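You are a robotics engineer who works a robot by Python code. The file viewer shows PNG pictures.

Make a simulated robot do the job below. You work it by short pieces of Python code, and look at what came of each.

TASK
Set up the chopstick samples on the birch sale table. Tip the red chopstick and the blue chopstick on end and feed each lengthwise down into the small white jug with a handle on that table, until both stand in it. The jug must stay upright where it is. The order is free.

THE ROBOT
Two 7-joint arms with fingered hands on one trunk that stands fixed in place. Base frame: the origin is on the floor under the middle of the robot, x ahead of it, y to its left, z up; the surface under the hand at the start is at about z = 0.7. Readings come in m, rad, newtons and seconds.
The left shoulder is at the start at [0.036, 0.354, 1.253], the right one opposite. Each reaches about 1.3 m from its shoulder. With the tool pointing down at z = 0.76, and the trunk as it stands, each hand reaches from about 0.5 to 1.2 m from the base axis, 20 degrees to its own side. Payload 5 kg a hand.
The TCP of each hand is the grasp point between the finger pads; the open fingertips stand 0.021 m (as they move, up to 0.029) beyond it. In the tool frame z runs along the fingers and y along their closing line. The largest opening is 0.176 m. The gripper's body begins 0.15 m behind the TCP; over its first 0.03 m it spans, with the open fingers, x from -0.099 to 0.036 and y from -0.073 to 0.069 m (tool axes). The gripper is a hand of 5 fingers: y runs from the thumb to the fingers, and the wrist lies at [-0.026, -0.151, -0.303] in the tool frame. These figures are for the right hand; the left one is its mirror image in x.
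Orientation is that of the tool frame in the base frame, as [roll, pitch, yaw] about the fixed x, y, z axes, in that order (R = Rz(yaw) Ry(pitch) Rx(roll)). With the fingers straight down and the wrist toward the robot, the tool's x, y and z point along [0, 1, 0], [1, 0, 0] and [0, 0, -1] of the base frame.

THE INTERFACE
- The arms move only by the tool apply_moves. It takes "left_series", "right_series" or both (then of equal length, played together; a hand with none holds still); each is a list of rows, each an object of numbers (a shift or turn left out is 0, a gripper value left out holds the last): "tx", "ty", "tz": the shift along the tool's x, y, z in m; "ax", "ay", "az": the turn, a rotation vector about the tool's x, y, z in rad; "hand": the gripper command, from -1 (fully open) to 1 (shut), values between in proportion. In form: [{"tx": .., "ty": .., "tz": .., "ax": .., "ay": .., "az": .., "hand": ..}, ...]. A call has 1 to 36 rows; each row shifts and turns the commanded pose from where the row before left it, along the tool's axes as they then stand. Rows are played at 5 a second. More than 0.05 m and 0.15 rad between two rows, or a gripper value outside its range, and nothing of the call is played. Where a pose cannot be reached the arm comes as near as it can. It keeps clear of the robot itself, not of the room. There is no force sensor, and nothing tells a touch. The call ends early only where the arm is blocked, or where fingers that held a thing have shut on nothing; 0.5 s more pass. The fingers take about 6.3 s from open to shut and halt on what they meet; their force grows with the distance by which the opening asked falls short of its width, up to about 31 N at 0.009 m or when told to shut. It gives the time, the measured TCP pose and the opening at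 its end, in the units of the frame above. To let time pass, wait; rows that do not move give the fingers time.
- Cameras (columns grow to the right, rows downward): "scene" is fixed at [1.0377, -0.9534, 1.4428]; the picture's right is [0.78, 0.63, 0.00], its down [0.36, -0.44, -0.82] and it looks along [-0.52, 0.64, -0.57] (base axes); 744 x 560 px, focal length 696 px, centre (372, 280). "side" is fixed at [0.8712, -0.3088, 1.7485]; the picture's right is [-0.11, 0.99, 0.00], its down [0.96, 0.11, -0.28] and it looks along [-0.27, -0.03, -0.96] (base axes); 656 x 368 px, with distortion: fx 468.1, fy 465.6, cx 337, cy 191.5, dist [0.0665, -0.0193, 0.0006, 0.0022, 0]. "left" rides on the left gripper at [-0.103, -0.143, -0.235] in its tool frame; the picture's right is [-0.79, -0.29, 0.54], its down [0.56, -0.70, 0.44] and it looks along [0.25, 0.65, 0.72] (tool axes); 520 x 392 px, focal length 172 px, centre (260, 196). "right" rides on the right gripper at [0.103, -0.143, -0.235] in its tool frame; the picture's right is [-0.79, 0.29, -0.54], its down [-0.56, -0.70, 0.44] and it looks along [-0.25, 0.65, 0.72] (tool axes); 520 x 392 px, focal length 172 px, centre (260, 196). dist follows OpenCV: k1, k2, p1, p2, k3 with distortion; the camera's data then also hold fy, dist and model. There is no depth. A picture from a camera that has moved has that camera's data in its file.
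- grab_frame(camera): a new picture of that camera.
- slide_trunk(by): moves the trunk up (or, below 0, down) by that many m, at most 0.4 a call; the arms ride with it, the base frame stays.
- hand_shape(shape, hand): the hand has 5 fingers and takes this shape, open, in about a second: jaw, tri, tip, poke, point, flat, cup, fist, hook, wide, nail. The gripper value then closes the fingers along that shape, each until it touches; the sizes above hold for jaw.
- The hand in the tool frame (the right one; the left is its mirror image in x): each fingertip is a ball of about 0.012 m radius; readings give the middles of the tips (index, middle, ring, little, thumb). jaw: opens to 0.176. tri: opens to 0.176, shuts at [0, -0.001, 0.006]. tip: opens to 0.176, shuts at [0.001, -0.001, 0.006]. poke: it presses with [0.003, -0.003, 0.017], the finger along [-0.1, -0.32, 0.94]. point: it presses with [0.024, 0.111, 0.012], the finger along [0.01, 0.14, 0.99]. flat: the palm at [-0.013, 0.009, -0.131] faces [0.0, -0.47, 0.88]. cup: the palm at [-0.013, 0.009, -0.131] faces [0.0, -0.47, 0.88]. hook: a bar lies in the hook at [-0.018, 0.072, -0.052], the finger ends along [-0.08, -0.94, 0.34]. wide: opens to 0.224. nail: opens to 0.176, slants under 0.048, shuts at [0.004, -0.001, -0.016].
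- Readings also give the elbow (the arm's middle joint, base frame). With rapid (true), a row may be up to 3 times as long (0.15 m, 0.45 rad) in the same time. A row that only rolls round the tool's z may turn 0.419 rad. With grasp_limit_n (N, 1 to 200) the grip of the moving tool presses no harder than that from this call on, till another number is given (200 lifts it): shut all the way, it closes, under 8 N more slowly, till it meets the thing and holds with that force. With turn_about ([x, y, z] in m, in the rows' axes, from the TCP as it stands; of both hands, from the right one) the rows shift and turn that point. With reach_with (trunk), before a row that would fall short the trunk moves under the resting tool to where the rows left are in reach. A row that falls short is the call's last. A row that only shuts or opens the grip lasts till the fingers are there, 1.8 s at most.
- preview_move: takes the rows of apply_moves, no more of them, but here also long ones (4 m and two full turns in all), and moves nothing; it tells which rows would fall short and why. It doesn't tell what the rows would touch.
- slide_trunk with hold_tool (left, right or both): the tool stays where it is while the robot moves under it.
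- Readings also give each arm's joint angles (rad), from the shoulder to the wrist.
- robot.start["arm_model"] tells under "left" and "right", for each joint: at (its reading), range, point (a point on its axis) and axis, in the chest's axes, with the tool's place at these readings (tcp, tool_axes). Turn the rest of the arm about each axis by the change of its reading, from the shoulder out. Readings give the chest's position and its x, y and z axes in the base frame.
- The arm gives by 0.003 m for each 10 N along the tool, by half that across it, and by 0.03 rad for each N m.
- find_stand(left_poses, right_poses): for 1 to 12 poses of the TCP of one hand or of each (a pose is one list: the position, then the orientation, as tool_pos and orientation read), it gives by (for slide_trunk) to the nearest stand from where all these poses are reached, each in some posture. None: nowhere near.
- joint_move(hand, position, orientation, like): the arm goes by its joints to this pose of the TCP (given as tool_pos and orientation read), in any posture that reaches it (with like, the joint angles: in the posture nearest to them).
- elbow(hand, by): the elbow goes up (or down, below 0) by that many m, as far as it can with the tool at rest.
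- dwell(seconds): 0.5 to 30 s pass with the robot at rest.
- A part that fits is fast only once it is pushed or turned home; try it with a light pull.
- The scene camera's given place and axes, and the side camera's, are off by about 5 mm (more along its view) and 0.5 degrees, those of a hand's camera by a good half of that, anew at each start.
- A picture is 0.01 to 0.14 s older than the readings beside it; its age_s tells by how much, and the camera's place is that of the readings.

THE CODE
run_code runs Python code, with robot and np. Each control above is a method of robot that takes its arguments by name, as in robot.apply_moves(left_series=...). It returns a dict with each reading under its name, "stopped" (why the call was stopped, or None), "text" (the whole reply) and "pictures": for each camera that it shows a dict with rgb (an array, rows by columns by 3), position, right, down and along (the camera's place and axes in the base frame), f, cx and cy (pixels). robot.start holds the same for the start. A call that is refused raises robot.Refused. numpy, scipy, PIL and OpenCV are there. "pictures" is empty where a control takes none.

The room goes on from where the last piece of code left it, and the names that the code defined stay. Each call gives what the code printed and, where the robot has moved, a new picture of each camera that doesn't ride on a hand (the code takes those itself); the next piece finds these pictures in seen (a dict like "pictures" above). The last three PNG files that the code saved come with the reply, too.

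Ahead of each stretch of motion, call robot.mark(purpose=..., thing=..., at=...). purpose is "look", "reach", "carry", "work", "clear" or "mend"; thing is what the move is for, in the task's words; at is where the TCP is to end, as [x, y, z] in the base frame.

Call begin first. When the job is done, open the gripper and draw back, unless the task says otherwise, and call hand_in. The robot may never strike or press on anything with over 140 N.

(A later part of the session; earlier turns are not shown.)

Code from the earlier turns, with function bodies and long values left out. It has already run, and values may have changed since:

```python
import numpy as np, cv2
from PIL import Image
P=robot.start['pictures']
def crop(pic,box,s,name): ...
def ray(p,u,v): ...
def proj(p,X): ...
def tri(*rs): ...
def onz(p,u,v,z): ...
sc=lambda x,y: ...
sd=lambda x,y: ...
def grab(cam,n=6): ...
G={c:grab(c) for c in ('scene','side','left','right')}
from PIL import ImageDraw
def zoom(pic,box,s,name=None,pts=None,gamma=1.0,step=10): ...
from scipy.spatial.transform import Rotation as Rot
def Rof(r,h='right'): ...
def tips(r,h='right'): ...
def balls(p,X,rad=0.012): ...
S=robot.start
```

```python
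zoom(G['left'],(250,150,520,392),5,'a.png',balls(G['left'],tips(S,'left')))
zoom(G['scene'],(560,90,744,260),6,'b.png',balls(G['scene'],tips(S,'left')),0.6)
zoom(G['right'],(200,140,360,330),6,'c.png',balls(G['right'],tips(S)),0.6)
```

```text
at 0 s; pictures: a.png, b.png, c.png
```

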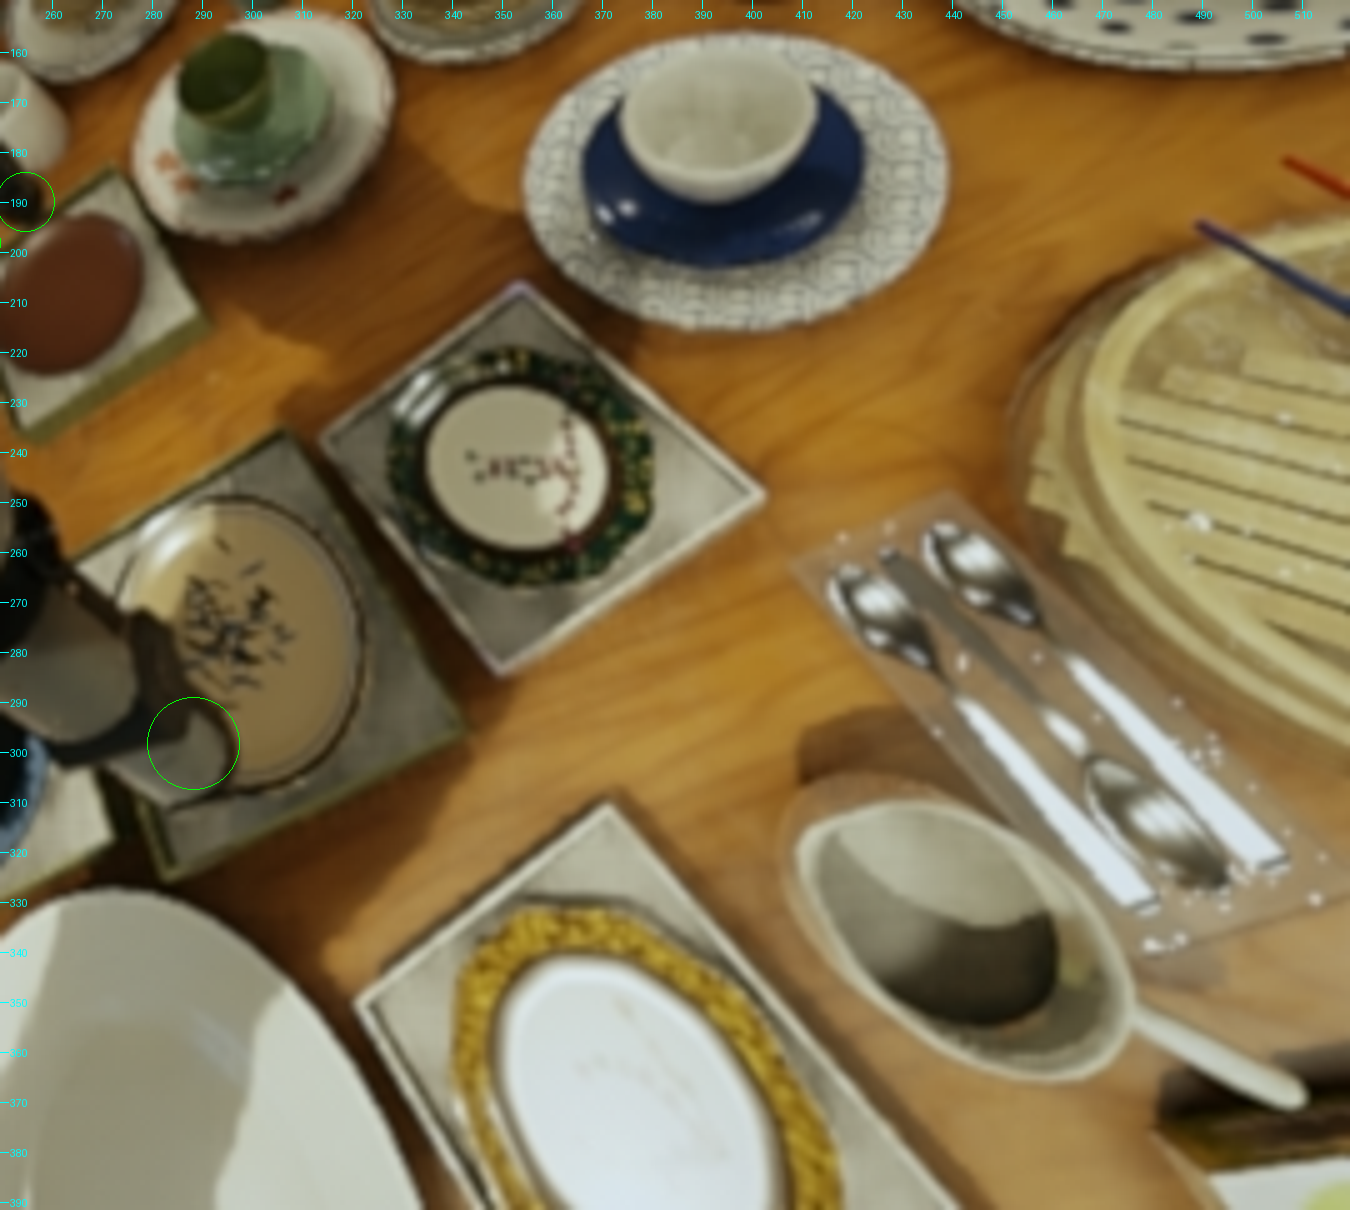

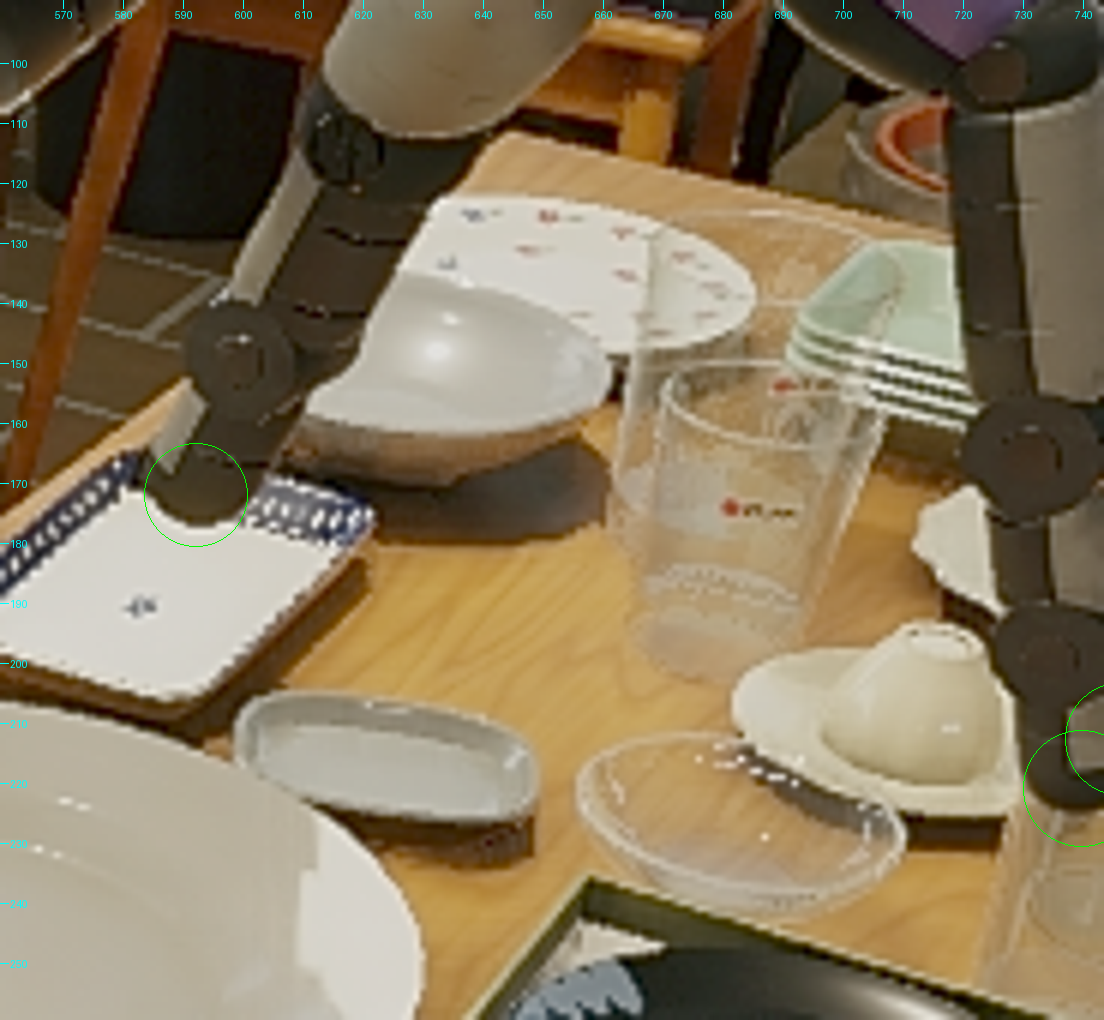

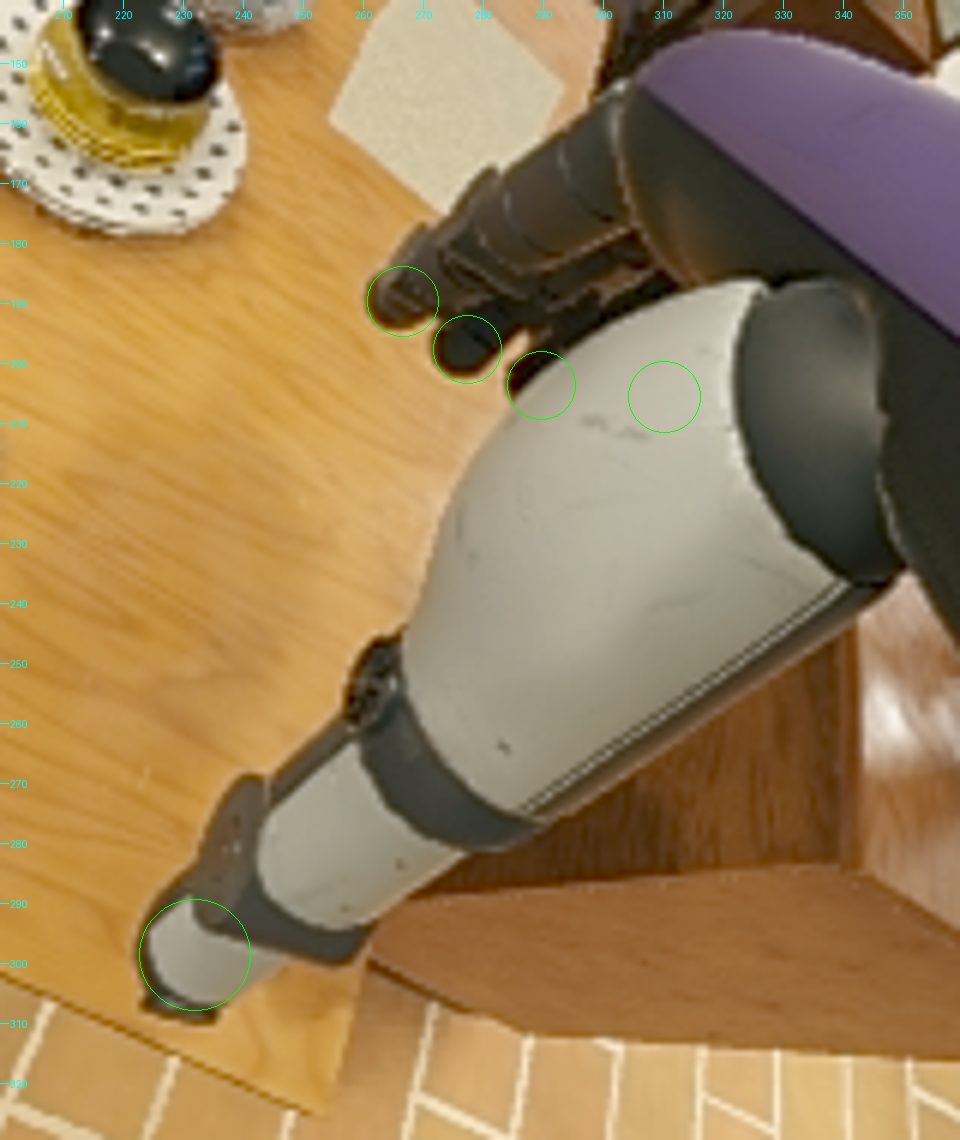

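```python
from scipy.optimize import least_squares
def Z(b,s): return lambda x,y:(b[0]+x/s-.5,b[1]+y/s-.5)
sA=Z((240,280),5); sB=Z((420,220),4); dC=Z((240,115),5); lA=Z((250,150),5); rC=Z((0,50),5)
obs={
'redK':{'scene':sA(419,556),'side':dC(201,232),'right':rC(574,706)},
'redT':{'scene':sA(1099,967),'side':dC(126,738),'right':rC(863,471),'left':lA(1284,160)},
'bluK':{'scene':sA(472,489),'side':dC(269,227),'right':rC(498,679)},
'bluT':{'scene':sA(1156,865),'side':dC(212,735),'right':rC(802,445),'left':lA(1197,224)},
'w1':{'scene':sA(63,622),'side':dC(111,72),'right':rC(546,947)},
'w2':{'scene':sA(184,716),'side':dC(88,179),'right':rC(645,856)},
'w3':{'scene':sA(801,135),'side':dC(780,191)},
'g1':{'scene':sB(421,733),'side':dC(620,766),'right':rC(517,330),'left':lA(768,494)},
'g2':{'scene':sB(558,501),'side':dC(970,759),'right':rC(207,161),'left':lA(499,677)},
'g3':{'scene':sB(945,632),'side':dC(1001,1121),'right':rC(422,74),'left':lA(318,437)},
'g4':{'scene':sB(842,897),'side':dC(637,1131),'right':rC(667,225),'left':lA(521,281)},
'y1':{'scene':sB(68,356),'side':dC(898,298)},
'y2':{'scene':sB(194,183),'side':dC(1226,266)},
'y3':{'scene':sB(512,266),'left':lA(353,1004)},
'y4':{'scene':sB(409,456),'side':dC(948,617),'left':lA(608,799)},
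'o1':{'scene':sB(554,445),'side':dC(1035,732)},
'tabc':{'right':Z((200,140),6)(322,1116)},
}
obs.pop('tabc')
TR=tips(S);TL=tips(S,'left')
known=[('scene',TL[4],Z((560,90),6)(203,474),1.2),('scene',TL[0],Z((560,90),6)(1083,756),1.5),
('scene',TR[2],Z((20,360),6)(535,488),2.5),('scene',TR[1],Z((20,360),6)(722,400),2.5),
('side',TR[4],Z((0,0),6)(735,215),1),('side',TR[0],Z((0,0),6)(598,850),1),
('right',TR[4],Z((200,140),6)(191,952),.7),('right',TR[0],Z((200,140),6)(403,294),.7),('right',TR[1],Z((200,140),6)(468,343),.7),
('left',TL[4],lA(188,745),.8)]
cams=['scene','side','left','right']
def adj(p,c):
    q=dict(p);R=Rot.from_rotvec(c[3:]).as_matrix()
    B=np.array([p['right'],p['down'],p['along']]).T
    q['position']=p['position']+B@c[:3]; B2=B@R
    q['right'],q['down'],q['along']=B2.T
    return q
names=list(obs)
X0=np.array([tri(*[ray(G[c],*uv) for c,uv in obs[n].items()])[0] for n in names])
def res(x):
    C={c:adj(G[c],x[6*i:6*i+6]) for i,c in enumerate(cams)}
    X=x[24:].reshape(-1,3); r=[]
    for i,c in enumerate(cams):
        k=1 if i<2 else .6
        r+=list(x[6*i:6*i+6]/(k*np.array([.004,.004,.007,.007,.007,.007])))
    for n,Xn in zip(names,X):
        for c,uv in obs[n].items(): r+=list((proj(C[c],Xn)[0]-uv)/.5)
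    for c,Xk,uv,s in known: r+=list((proj(C[c],Xk)[0]-uv)/s)
    D=dict(zip(names,X))
    for grp in (['w1','w2','w3'],['g1','g2','g3','g4'],['y1','y2','y3','y4']):
        z=np.array([D[g][2] for g in grp]); r+=list((z-z.mean())/.0005)
    return np.array(r)
sol=least_squares(res,np.r_[np.zeros(24),X0.ravel()],x_scale=.005)
print(sol.cost,len(sol.fun)); print(sol.x[:24].reshape(4,6))
cov=np.linalg.inv(sol.jac.T@sol.jac); sdv=np.sqrt(np.diag(cov))[24:].reshape(-1,3)
PT=dict(zip(names,sol.x[24:].reshape(-1,3)))
for n,s in zip(names,sdv): print(n,PT[n],s)
CAL={c:sol.x[6*i:6*i+6] for i,c in enumerate(cams)}
C={c:adj(G[c],CAL[c]) for c in cams}
print(np.round(sol.fun[24:],1))
```

```text
18.706740873338727 153
[[-0.0033 -0.0003 -0.0097 -0.0038 -0.0021  0.0078]
 [-0.0004  0.0003 -0.0001 -0.0061 -0.0007  0.0017]
 [ 0.0014  0.0005  0.0029 -0.0036  0.0031 -0.0008]
 [ 0.0006  0.0012  0.0012 -0.0011 -0.0002  0.0014]]
redK [ 0.5508 -0.4712  0.789 ] [0.001  0.0009 0.0018]
redT [ 0.7696 -0.4705  0.7845] [0.0009 0.001  0.0016]
bluK [ 0.5448 -0.4424  0.7891] [0.001  0.001  0.0018]
bluT [ 0.7634 -0.4354  0.7841] [0.0009 0.001  0.0016]
w1 [ 0.4658 -0.5279  0.755 ] [0.001  0.0009 0.0018]
w2 [ 0.5179 -0.5313  0.7549] [0.001  0.0009 0.0018]
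w3 [ 0.4905 -0.2198  0.755 ] [0.0013 0.0014 0.0019]
g1 [ 0.7522 -0.2663  0.7316] [0.001  0.0012 0.0018]
g2 [ 0.732  -0.1178  0.7315] [0.0011 0.0015 0.0018]
g3 [ 0.8792 -0.0974  0.7317] [0.0012 0.0016 0.0018]
g4 [ 0.9001 -0.2455  0.7314] [0.0011 0.0013 0.0018]
y1 [ 0.5262 -0.1613  0.7327] [0.0014 0.0016 0.0023]
y2 [ 0.4956 -0.0152  0.7327] [0.0016 0.002  0.0023]
y3 [0.6413 0.0171 0.7325] [0.0013 0.002  0.0023]
y4 [ 0.6726 -0.1306  0.7327] [0.0011 0.0015 0.0022]
o1 [ 0.7169 -0.0916  0.736 ] [0.0013 0.002  0.0025]
[-0.4 -0.4 -0.3  1.3 -0.4  0.3 -0.2 -0.1  0.   0.1 -0.2  0.2 -0.2 -0.3
 -0.1 -0.3 -0.4  0.8 -0.3  0.3 -0.3  0.6  0.6 -1.   0.6 -1.5 -0.1 -0.
 -0.7  0.1  0.8  0.3  0.1 -0.5  0.2 -0.1 -0.  -0.4  0.3 -0.1 -0.5  0.
  0.4  0.6 -0.1  0.2 -0.1 -0.1 -0.1 -0.1 -0.2  0.   0.4  0.4 -0.4 -0.3
 -1.  -0.1  0.3 -0.7 -0.3  0.1  0.3  0.7  0.2  0.5  0.   0.7  0.3 -1.
 -0.1  0.1  1.4  0.5  0.4  0.5  0.5  0.4 -0.1 -0.8 -0.   0.2  0.1 -0.1
 -0.4 -0.7 -0.1 -0.7  0.7  0.2 -0.3  0.8  0.6  1.1  0.8  0.3 -0.2 -1.2
 -0.1  0.2 -0.1  0.5  0.5  0.2  0.3 -0.2 -0.9 -0.5  0.2 -0.8  0.5 -0.2
 -0.4  0.7 -0.4  0.4 -0.3 -0.4  0.  -0.1  0.1  0.1 -0.   0.3 -0.3  0.1
  0.1 -0.3  0.1]
at 0 s; pictures: none, as the robot has not moved
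```

```python
def fitcircle(o,x0):
    def f(x):
        return [np.linalg.norm(onz(C[c],*uv,x[2])[:2]-x[:2])-x[3] for c,uv in o]
    s=least_squares(f,x0); return s.x,np.round(s.fun*1000,1)
o=[('scene',sA(*p)) for p in [(1022,160),(1040,200),(1090,224),(1150,229),(1035,128),(1080,105),(1130,102),(1180,112)]]+\
  [('side',dC(*p)) for p in [(716,430),(730,385),(790,354),(840,370),(869,430),(735,480),(790,505)]]+\
  [('left',lA(*p)) for p in [(900,810),(1000,835),(1080,905),(1123,990),(1100,1050),(1030,1070),(930,1035),(850,960)]]
print('jug inner rim',*fitcircle(o,[.61,-.21,.8,.03]))
o=[('scene',sA(*p)) for p in [(535,690),(600,545),(830,455),(1050,510),(1160,690),(1080,850),(850,912),(650,850)]]+\
  [('side',dC(*p)) for p in [(80,510),(280,322),(466,500),(280,690),(410,635),(410,375),(135,380)]]
print('steamer inner rim',*fitcircle(o,[.66,-.42,.78,.08]))
print('table', tri(ray(C['scene'],*sA(197,841)),ray(C['side'],*dC(104,213)),ray(C['right'],*rC(648,888))))
print('table2', tri(ray(C['scene'],*sA(83,747)),ray(C['right'],*rC(560,968))))
th=np.linspace(0,2*np.pi,40)
def circ(c,r): return np.c_[c[0]+r*np.cos(th),c[1]+r*np.sin(th),np.full(40,c[2])]
for z in (.703,):
    print([onz(C['scene'],*sA(*p),z) for p in [(1010,425),(1120,467),(1235,420)]])
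zoom(C['scene'],(315,365,385,425),16,'a.png')
zoom(C['scene'],(405,415,480,480),16,'b.png')
```

```text
jug inner rim [ 0.6102 -0.2093  0.7932  0.033 ] [ 0.4  1.2  0.1 -1.1  0.9  0.7 -0.1 -0.  -0.  -0.4 -0.4 -0.5 -1.9  1.2
  0.5 -0.2 -0.2 -1.1 -0.  -0.5 -0.3  0.4  1.4]
steamer inner rim [ 0.6634 -0.4251  0.781   0.0817] [ 2.3  0.4  1.2  1.1 -1.4  0.9  0.6  0.2 -0.6 -1.9  0.3 -1.2  0.5 -1.4
 -1.1]
table (array([ 0.5177, -0.5319,  0.7061]), [0.0003, 0.0004, 0.0003])
table2 (array([ 0.468 , -0.5282,  0.707 ]), [0.0001, 0.0001])
[array([ 0.5952, -0.2453,  0.703 ]), array([ 0.6334, -0.2401,  0.703 ]), array([ 0.6501, -0.1985,  0.703 ])]
at 0 s; pictures: a.png, b.png
```

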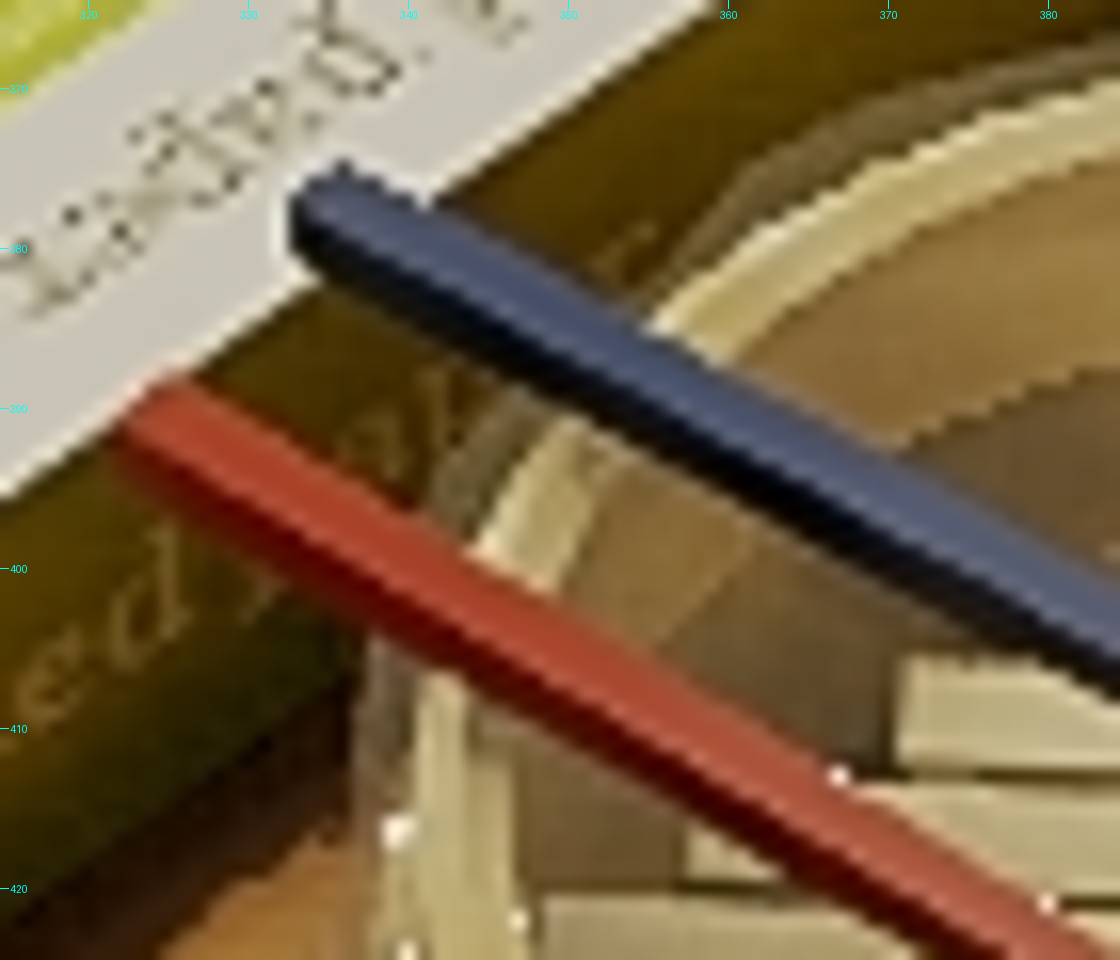

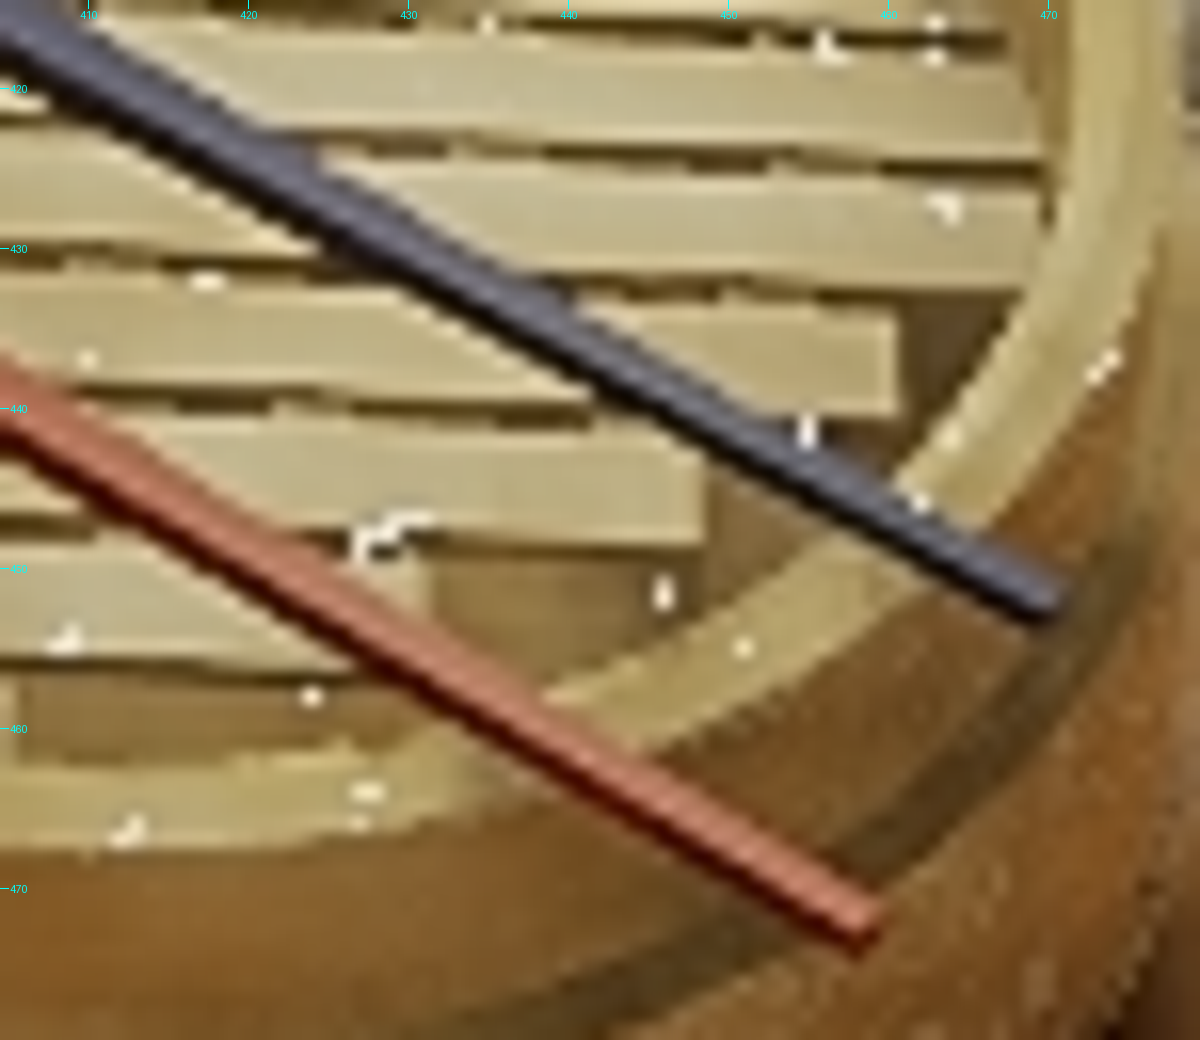

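```python
JUG=np.array([.6102,-.2093,.7932])
def Rz(d): return Rot.from_euler('z',d,degrees=True).as_matrix()
def Ry(d): return Rot.from_euler('y',d,degrees=True).as_matrix()
RG=np.array([[-1,0,0],[0,1,0],[0,0,-1.]]).T
def rows_from(p,R,poses,hand=None):
    rows=[]
    for i,(q,Q) in enumerate(poses):
        t=R.T@(np.array(q)-p); a=Rot.from_matrix(R.T@Q).as_rotvec()
        r=dict(zip(('tx','ty','tz','ax','ay','az'),map(float,np.r_[t,a])))
        if hand is not None: r['hand']=float(hand[i] if np.ndim(hand) else hand)
        rows.append(r); p=np.array(q);R=Q
    return rows
p0=np.array(S['right_tool_pos']);R0=Rof(S)
for yaw in (-25,0,25):
    RI=Rz(yaw)@RG@Ry(-82)
    ps=[([.69,-.47,.86],RG),([.69,-.47,.78],RG),([.69,-.47,.86],RG),([.62,-.21,.96],RI),([.62,-.21,.85],RI)]
    r=robot.preview_move(right_series=rows_from(p0,R0,ps)); print(yaw,RI[:,0],r['text'])
AM=S['arm_model']['right']
def fk(q,r=S):
    Cp=np.array(r['chest position']);CA=np.array(r['chest axes']).T
    T=np.eye(4);pts=[]
    for i in range(7):
        a=np.array(AM['axis'][i]);pt=np.array(AM['point'][i])
        pts.append(Cp+CA@(T[:3,:3]@pt+T[:3,3]))
        Ri=Rot.from_rotvec(a/np.linalg.norm(a)*(q[i]-AM['at'][i])).as_matrix()
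        Ti=np.eye(4);Ti[:3,:3]=Ri;Ti[:3,3]=pt-Ri@pt;T=T@Ti
    return Cp+CA@(T[:3,:3]@AM['tcp']+T[:3,3]),CA@T[:3,:3]@np.array(AM['tool_axes']).T,np.array(pts)
print(fk(AM['at']))
```

```text
-25 [-0.1261  0.0588 -0.9903] right hand would fall short: row 4, 5 (row 4: joint 4 at its end (1 is at the shoulder); short by 0.101 m and 0.524 rad; another posture of the arm reaches the last pose; with reach_with the robot looks for a place from which the rows are in reach)
right fingertips at the last pose, as now bent (base frame): [[0.664, -0.123, 0.837], [0.669, -0.125, 0.866], [0.666, -0.123, 0.896], [0.64, -0.114, 0.927], [0.578, -0.305, 0.848]]
0 [-0.1392  0.     -0.9903] right hand would fall short: row 4 (row 4: joint 4 at its end (1 is at the shoulder); short by 0.047 m and 0.227 rad; another posture of the arm reaches the last pose; with reach_with the robot looks for a place from which the rows are in reach)
right fingertips at the last pose, as now bent (base frame): [[0.622, -0.112, 0.837], [0.627, -0.112, 0.866], [0.624, -0.111, 0.896], [0.596, -0.113, 0.927], [0.622, -0.313, 0.848]]
25 [-0.1261 -0.0588 -0.9903] every row is in reach
right fingertips at the last pose, as now bent (base frame): [[0.579, -0.119, 0.837], [0.584, -0.117, 0.866], [0.581, -0.117, 0.896], [0.557, -0.132, 0.927], [0.664, -0.301, 0.848]]
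(array([ 0.5078, -0.7466,  1.0244]), array([[ 0.0023,  0.9999,  0.0123],
       [ 1.    , -0.0023, -0.0021],
       [-0.0021,  0.0123, -0.9999]]), array([[ 0.036 , -0.2685,  1.2526],
       [ 0.036 , -0.3542,  1.2526],
       [ 0.0146, -0.4848,  1.1825],
       [-0.0058, -0.8035,  1.0359],
       [ 0.1168, -0.8169,  1.1247],
       [ 0.3533, -0.7719,  1.3252],
       [ 0.3869, -0.772 ,  1.2817]]))
at 0 s; pictures: scene, side
```

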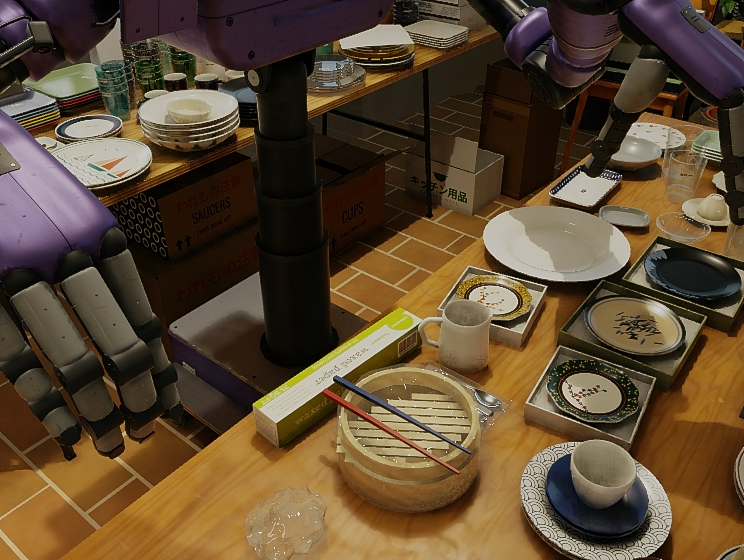

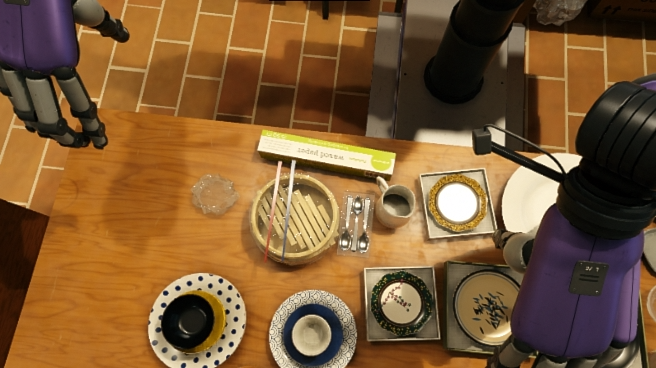

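```python
from scipy.spatial.transform import Slerp
from math import comb
def bez(P,t):
    P=np.array(P,float);n=len(P)-1
    return sum(comb(n,i)*t**i*(1-t)**(n-i)*P[i] for i in range(n+1))
def ease(t): t=np.clip(t,0,1); return t*t*(3-2*t)
def slerp(A,B,t): return A@Rot.from_rotvec(Rot.from_matrix(A.T@B).as_rotvec()*t).as_matrix()
CMD=[p0.copy(),R0.copy()]
def show(r):
    print('t',r['time_s'],'stopped',r['stopped'],'pos',r['right_tool_pos'],'ori',r['right_orientation'],'gap',r['right_finger_gap'])
    print(' err mm',(np.array(r['right_tool_pos'])-CMD[0])*1000,'rot',Rot.from_matrix(CMD[1].T@Rof(r)).as_rotvec())
    print(' tips',r['right_fingertips']); print(' q',r['right_joint angles'],'elbow',r['right_elbow'],'chest',r['chest position'])
def play(poses,hand=None,**kw):
    global last
    r=robot.apply_moves(right_series=rows_from(CMD[0],CMD[1],poses,hand),**kw)
    CMD[0]=np.array(poses[-1][0],float);CMD[1]=poses[-1][1]; last=r; show(r); return r
gv=lambda w:1-2*w/.176
hov=np.array([.690,-.470,.815])
robot.mark(purpose='reach',thing='red chopstick',at=[.690,-.470,.778])
r=robot.hand_shape(shape='nail',hand='right'); show(r)
N=28
ps=[(bez([p0,[.60,-.62,1.0],[.69,-.47,.93],hov],ease((i+1)/N)),slerp(R0,RG,ease((i+1)/(N-3)))) for i in range(N)]
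r=play(ps,gv(.016))
print(r['text'])
def cam(c,n=4): return adj(grab(c,n),CAL[c])
H=cam('right',8);Sc=cam('scene')
zoom(H,(170,150,330,310),6,'a.png',balls(H,tips(r)),.7)
zoom(Sc,(310,320,510,490),6,'b.png',balls(Sc,tips(r)),.7)
```

```text
t 0.9 stopped None pos [0.5214, -0.7473, 1.0168] ori [-3.138, 0.004, 1.565] gap 0.1686
 err mm [-1.8 -1.7 -1.1] rot [ 0.003 -0.003  0.003]
 tips [[0.0015, 0.0995, 0.0048], [-0.0163, -0.0057, -0.0745], [-0.0435, -0.012, -0.0933], [-0.0635, -0.0169, -0.0964], [0.0005, -0.1014, 0.004]]
 q [-0.232, 1.061, 0.887, 2.133, 1.253, -1.618, 0.148] elbow [-0.0066, -0.8044, 1.0384] chest [0.0336, -0.0002, 1.2534]
t 8.1 stopped None pos [0.689, -0.4717, 0.8151] ori [-3.138, -0.001, -3.139] gap 0.0169
 err mm [-1.  -1.7  0.1] rot [ 0.0036  0.001  -0.0026]
 tips [[0.0085, 0.0207, -0.0143], [-0.0198, -0.0061, -0.0831], [-0.0432, -0.0118, -0.0966], [-0.0632, -0.0137, -0.1082], [0.0029, -0.0218, -0.0172]]
 q [0.742, 0.906, -0.497, 1.592, 1.653, -1.59, -1.157] elbow [0.2611, -0.7345, 1.0221] chest [0.034, -0.0002, 1.2534]
time_s: 8.1
left_tool_pos: [0.8156, -0.0685, 1.0189]
left_orientation: [-3.139, 0.002, 1.571]
left_finger_gap: 0.1753
left_shape: jaw
left_fingertips: [[-0.0108, 0.0997, 0.0059], [0.0191, 0.0999, 0.0069], [0.048, 0.1008, 0.0004], [0.0752, 0.0981, -0.0318], [-0.0003, -0.1008, 0.0045]]
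left_joint angles: [1.126, -0.112, -0.745, 1.571, 0.206, -1.937, 0.806]
left_elbow: [0.4823, 0.2729, 1.0344]
right_tool_pos: [0.689, -0.4717, 0.8151]
right_orientation: [-3.138, -0.001, -3.139]
right_finger_gap: 0.0169
right_shape: nail
right_fingertips: [[0.0085, 0.0207, -0.0143], [-0.0198, -0.0061, -0.0831], [-0.0432, -0.0118, -0.0966], [-0.0632, -0.0137, -0.1082], [0.0029, -0.0218, -0.0172]]
right_joint angles: [0.742, 0.906, -0.497, 1.592, 1.653, -1.59, -1.157]
right_elbow: [0.2611, -0.7345, 1.0221]
right joints allow a turn about the tool's z of: [2.443, -2.094]
trunk travel left (down, up): [-0.412, 0.389]
chest position: [0.034, -0.0002, 1.2534]
chest axes: [[0.9969, 0.0, -0.0785], [0.0, 1.0, 0.0001], [0.0785, -0.0001, 0.9969]]
at 8 s; pictures: scene, side, a.png, b.png
```

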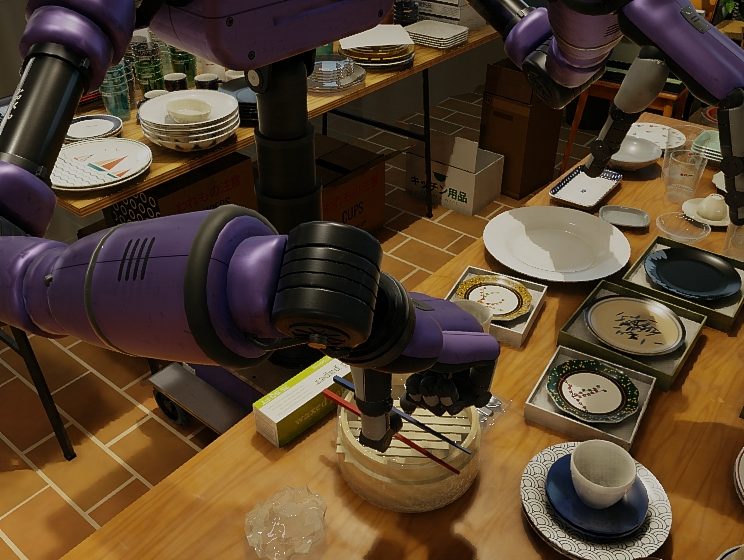

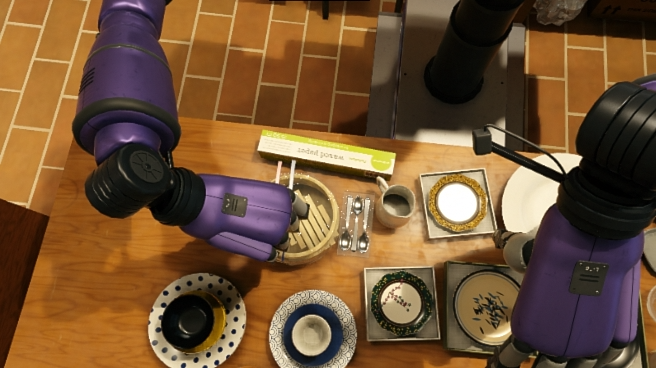

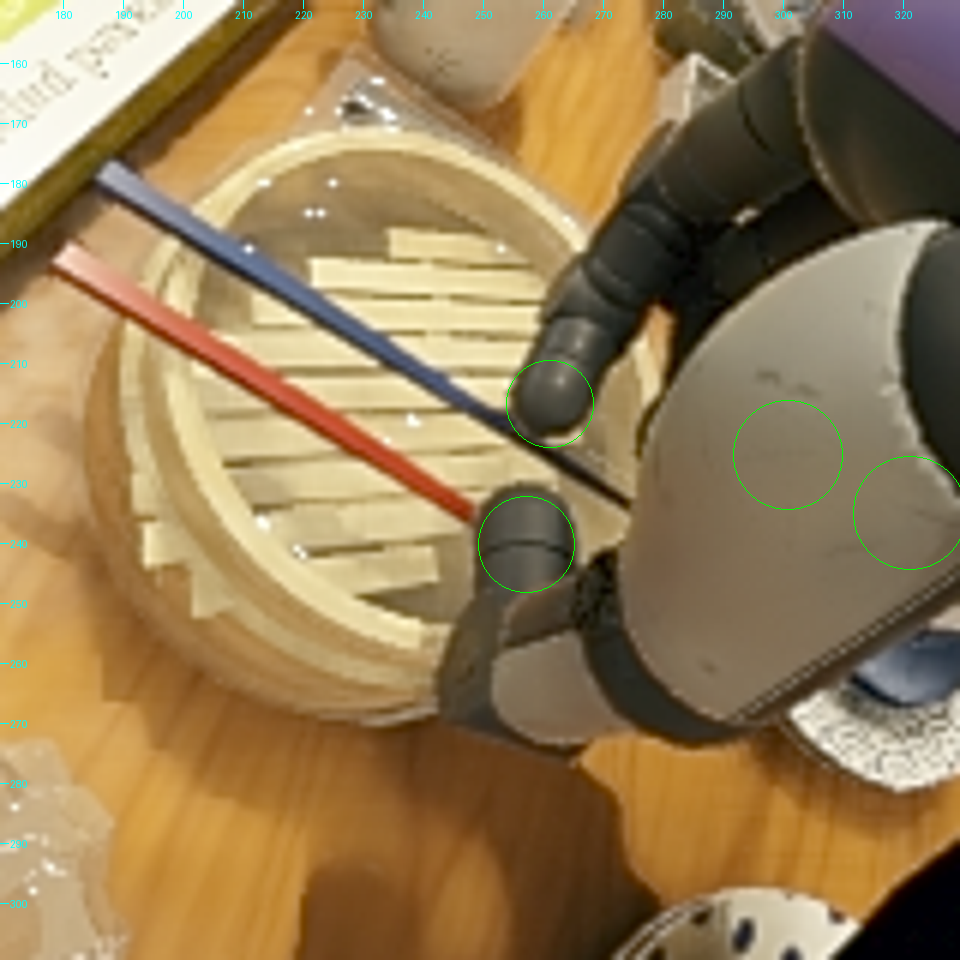

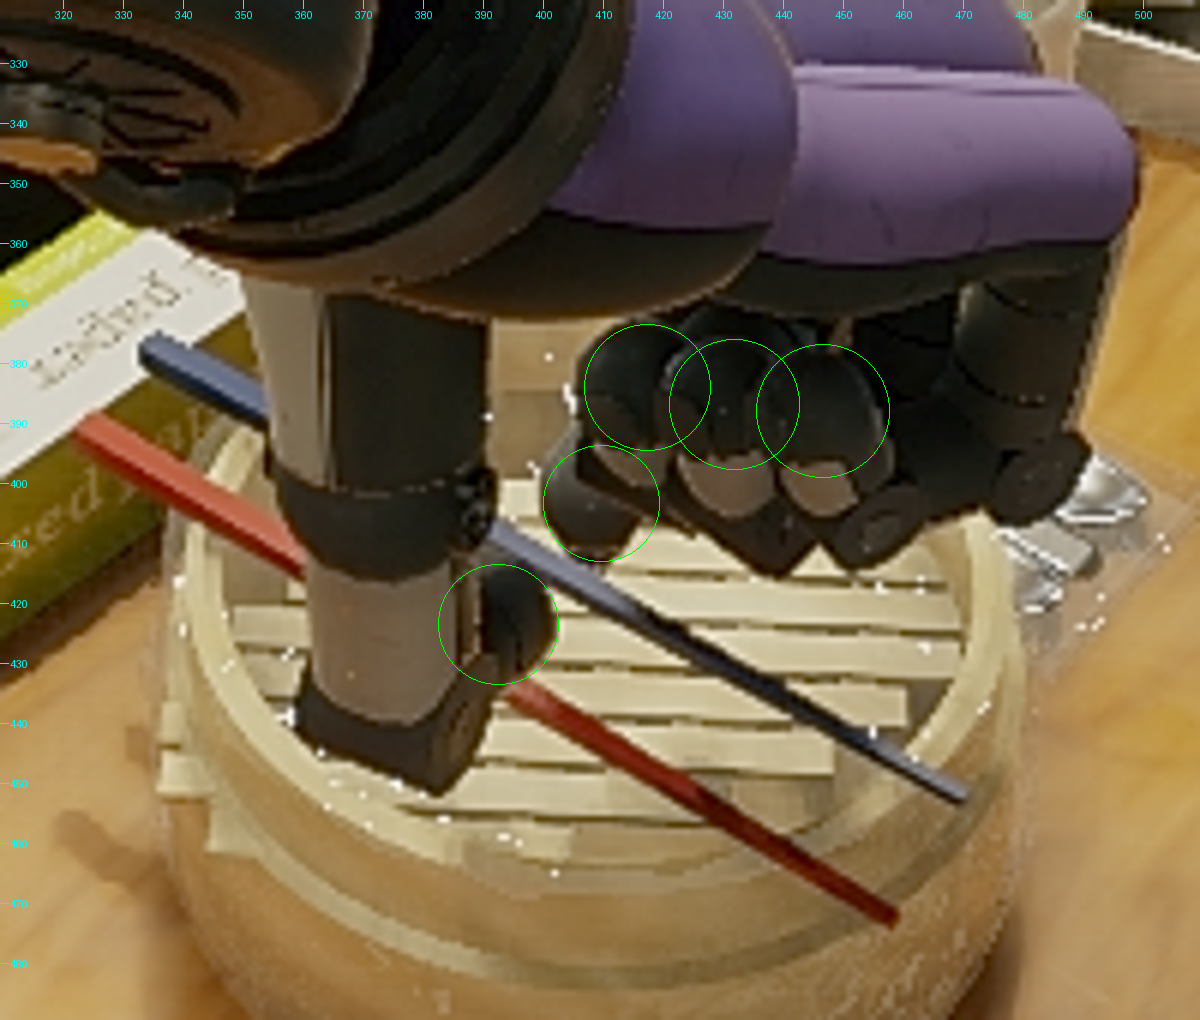

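```python
def ontool(p,uv,xt,r):
    o,d=ray(p,*uv);R=Rof(r);o=R.T@(o-np.array(r['right_tool_pos']));d=R.T@d
    return o+d*(xt-o[0])/d[0]
b=Z((310,320),6);a=Z((170,150),6)
print('thumb IP',ontool(Sc,b(460,733),-.010,r),ontool(H,a(462,680),.014,r))
print('thumb MP',ontool(Sc,b(478,510),-.012,r))
print('index DIP',ontool(H,a(575,310),.009,r))
for n,uv in (('redK',a(58,258)),('bluK',a(104,173))):
    o,d=ray(H,*uv); print(n,PT[n],onz(H,*uv,PT[n][2]),proj(H,PT[n]),uv)
L=cam('left',8)
line=lambda A,B,n=23:np.linspace(A,B,n)
zoom(H,(230,185,300,285),11,'a.png',proj(H,np.r_[line(PT['redK'],PT['redT']),line(PT['bluK'],PT['bluT'])]),.55)
zoom(Sc,(350,375,440,465),12,'b.png',None,.5)
zoom(L,(400,100,520,300),5,'c.png',balls(L,tips(r)),.7)
```

```text
thumb IP [-0.01   -0.0507 -0.0194] [ 0.014  -0.0652 -0.0326]
thumb MP [-0.012  -0.0485 -0.0787]
index DIP [ 0.009   0.0594 -0.009 ]
redK [ 0.5508 -0.4712  0.789 ] [ 0.552  -0.4704  0.789 ] [[178.2065 192.4435]] (179.16666666666666, 192.5)
bluK [ 0.5448 -0.4424  0.7891] [ 0.5465 -0.4405  0.7891] [[185.2024 178.4266]] (186.83333333333334, 178.33333333333334)
at 8 s; pictures: a.png, b.png, c.png
```

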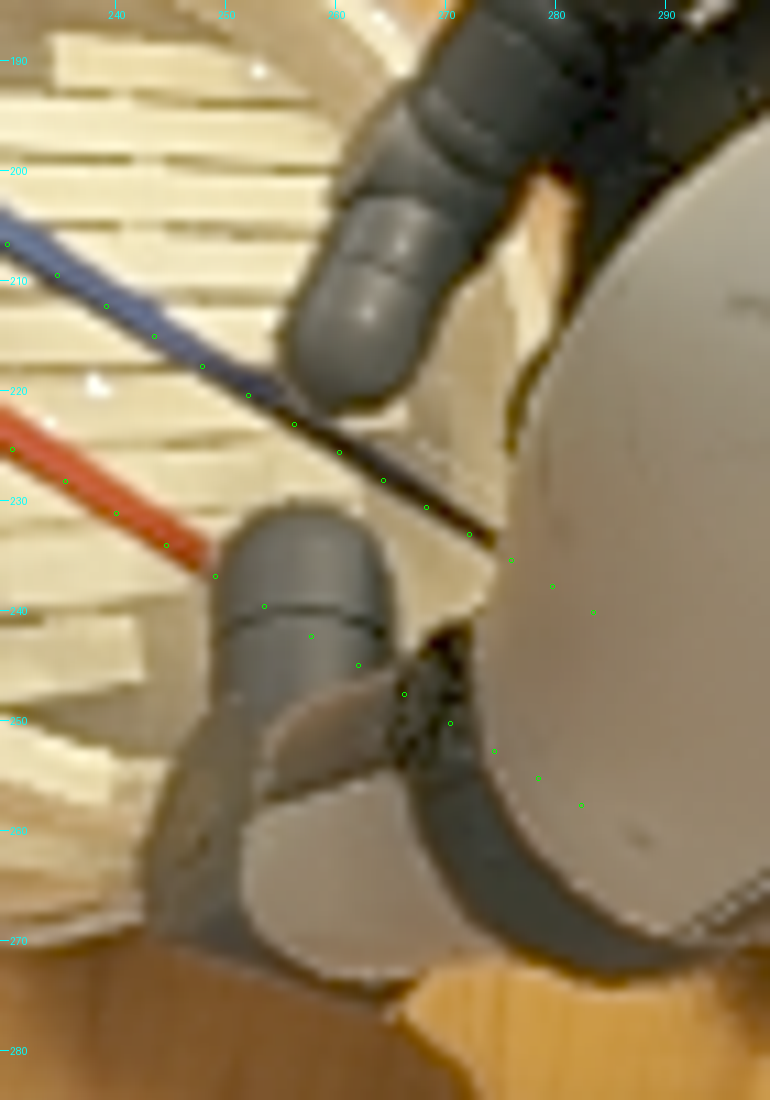

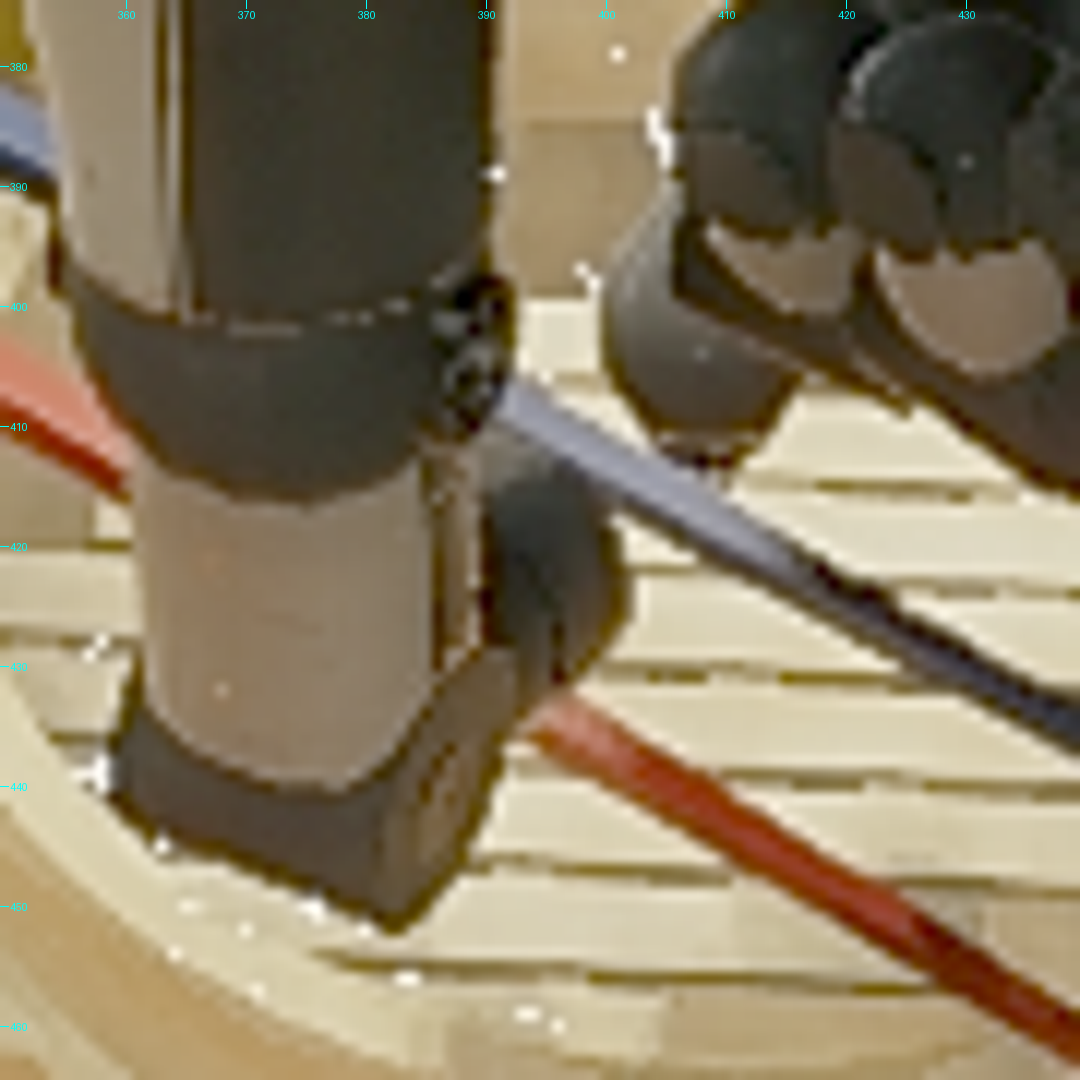

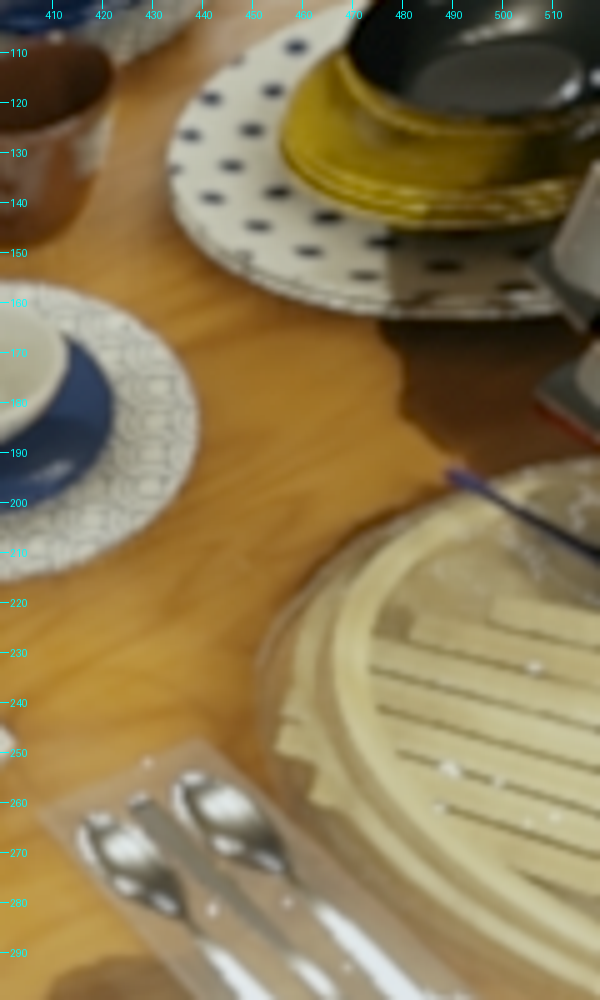

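```python
robot.mark(purpose='reach',thing='red chopstick',at=[.689,-.470,.7785])
CMD[0]=np.array([.6892,-.4714,.8151])
s=CMD[0].copy();g=np.array([.6892,-.4700,.7785])
ps=[(np.r_[s[:2]+(g-s)[:2]*min(1,2*f),s[2]+(g-s)[2]*f],RG) for f in (.2,.48,.72,.87,.95,1)]
r=play(ps)
def look(r,b1=(170,150,330,310),b2=(310,350,510,500)):
    global H,Sc
    H=cam('right',8);Sc=cam('scene')
    zoom(H,b1,6,'a.png',None,.65)
    zoom(Sc,b2,6,'b.png',None,.65)
look(r)
```

```text
t 9.7 stopped None pos [0.6876, -0.4706, 0.7796] ori [3.138, 0.001, -3.138] gap 0.0169
 err mm [-1.6 -0.6  1.1] rot [-0.0036 -0.001  -0.0036]
 tips [[0.0075, 0.0184, -0.0156], [-0.0212, -0.0066, -0.0833], [-0.0432, -0.0118, -0.0966], [-0.0632, -0.0137, -0.1082], [0.0029, -0.0218, -0.0172]]
 q [0.702, 0.892, -0.503, 1.569, 1.635, -1.553, -1.199] elbow [0.2587, -0.7294, 1.0089] chest [0.0337, -0.0001, 1.2534]
at 10 s; pictures: scene, side, a.png, b.png
```

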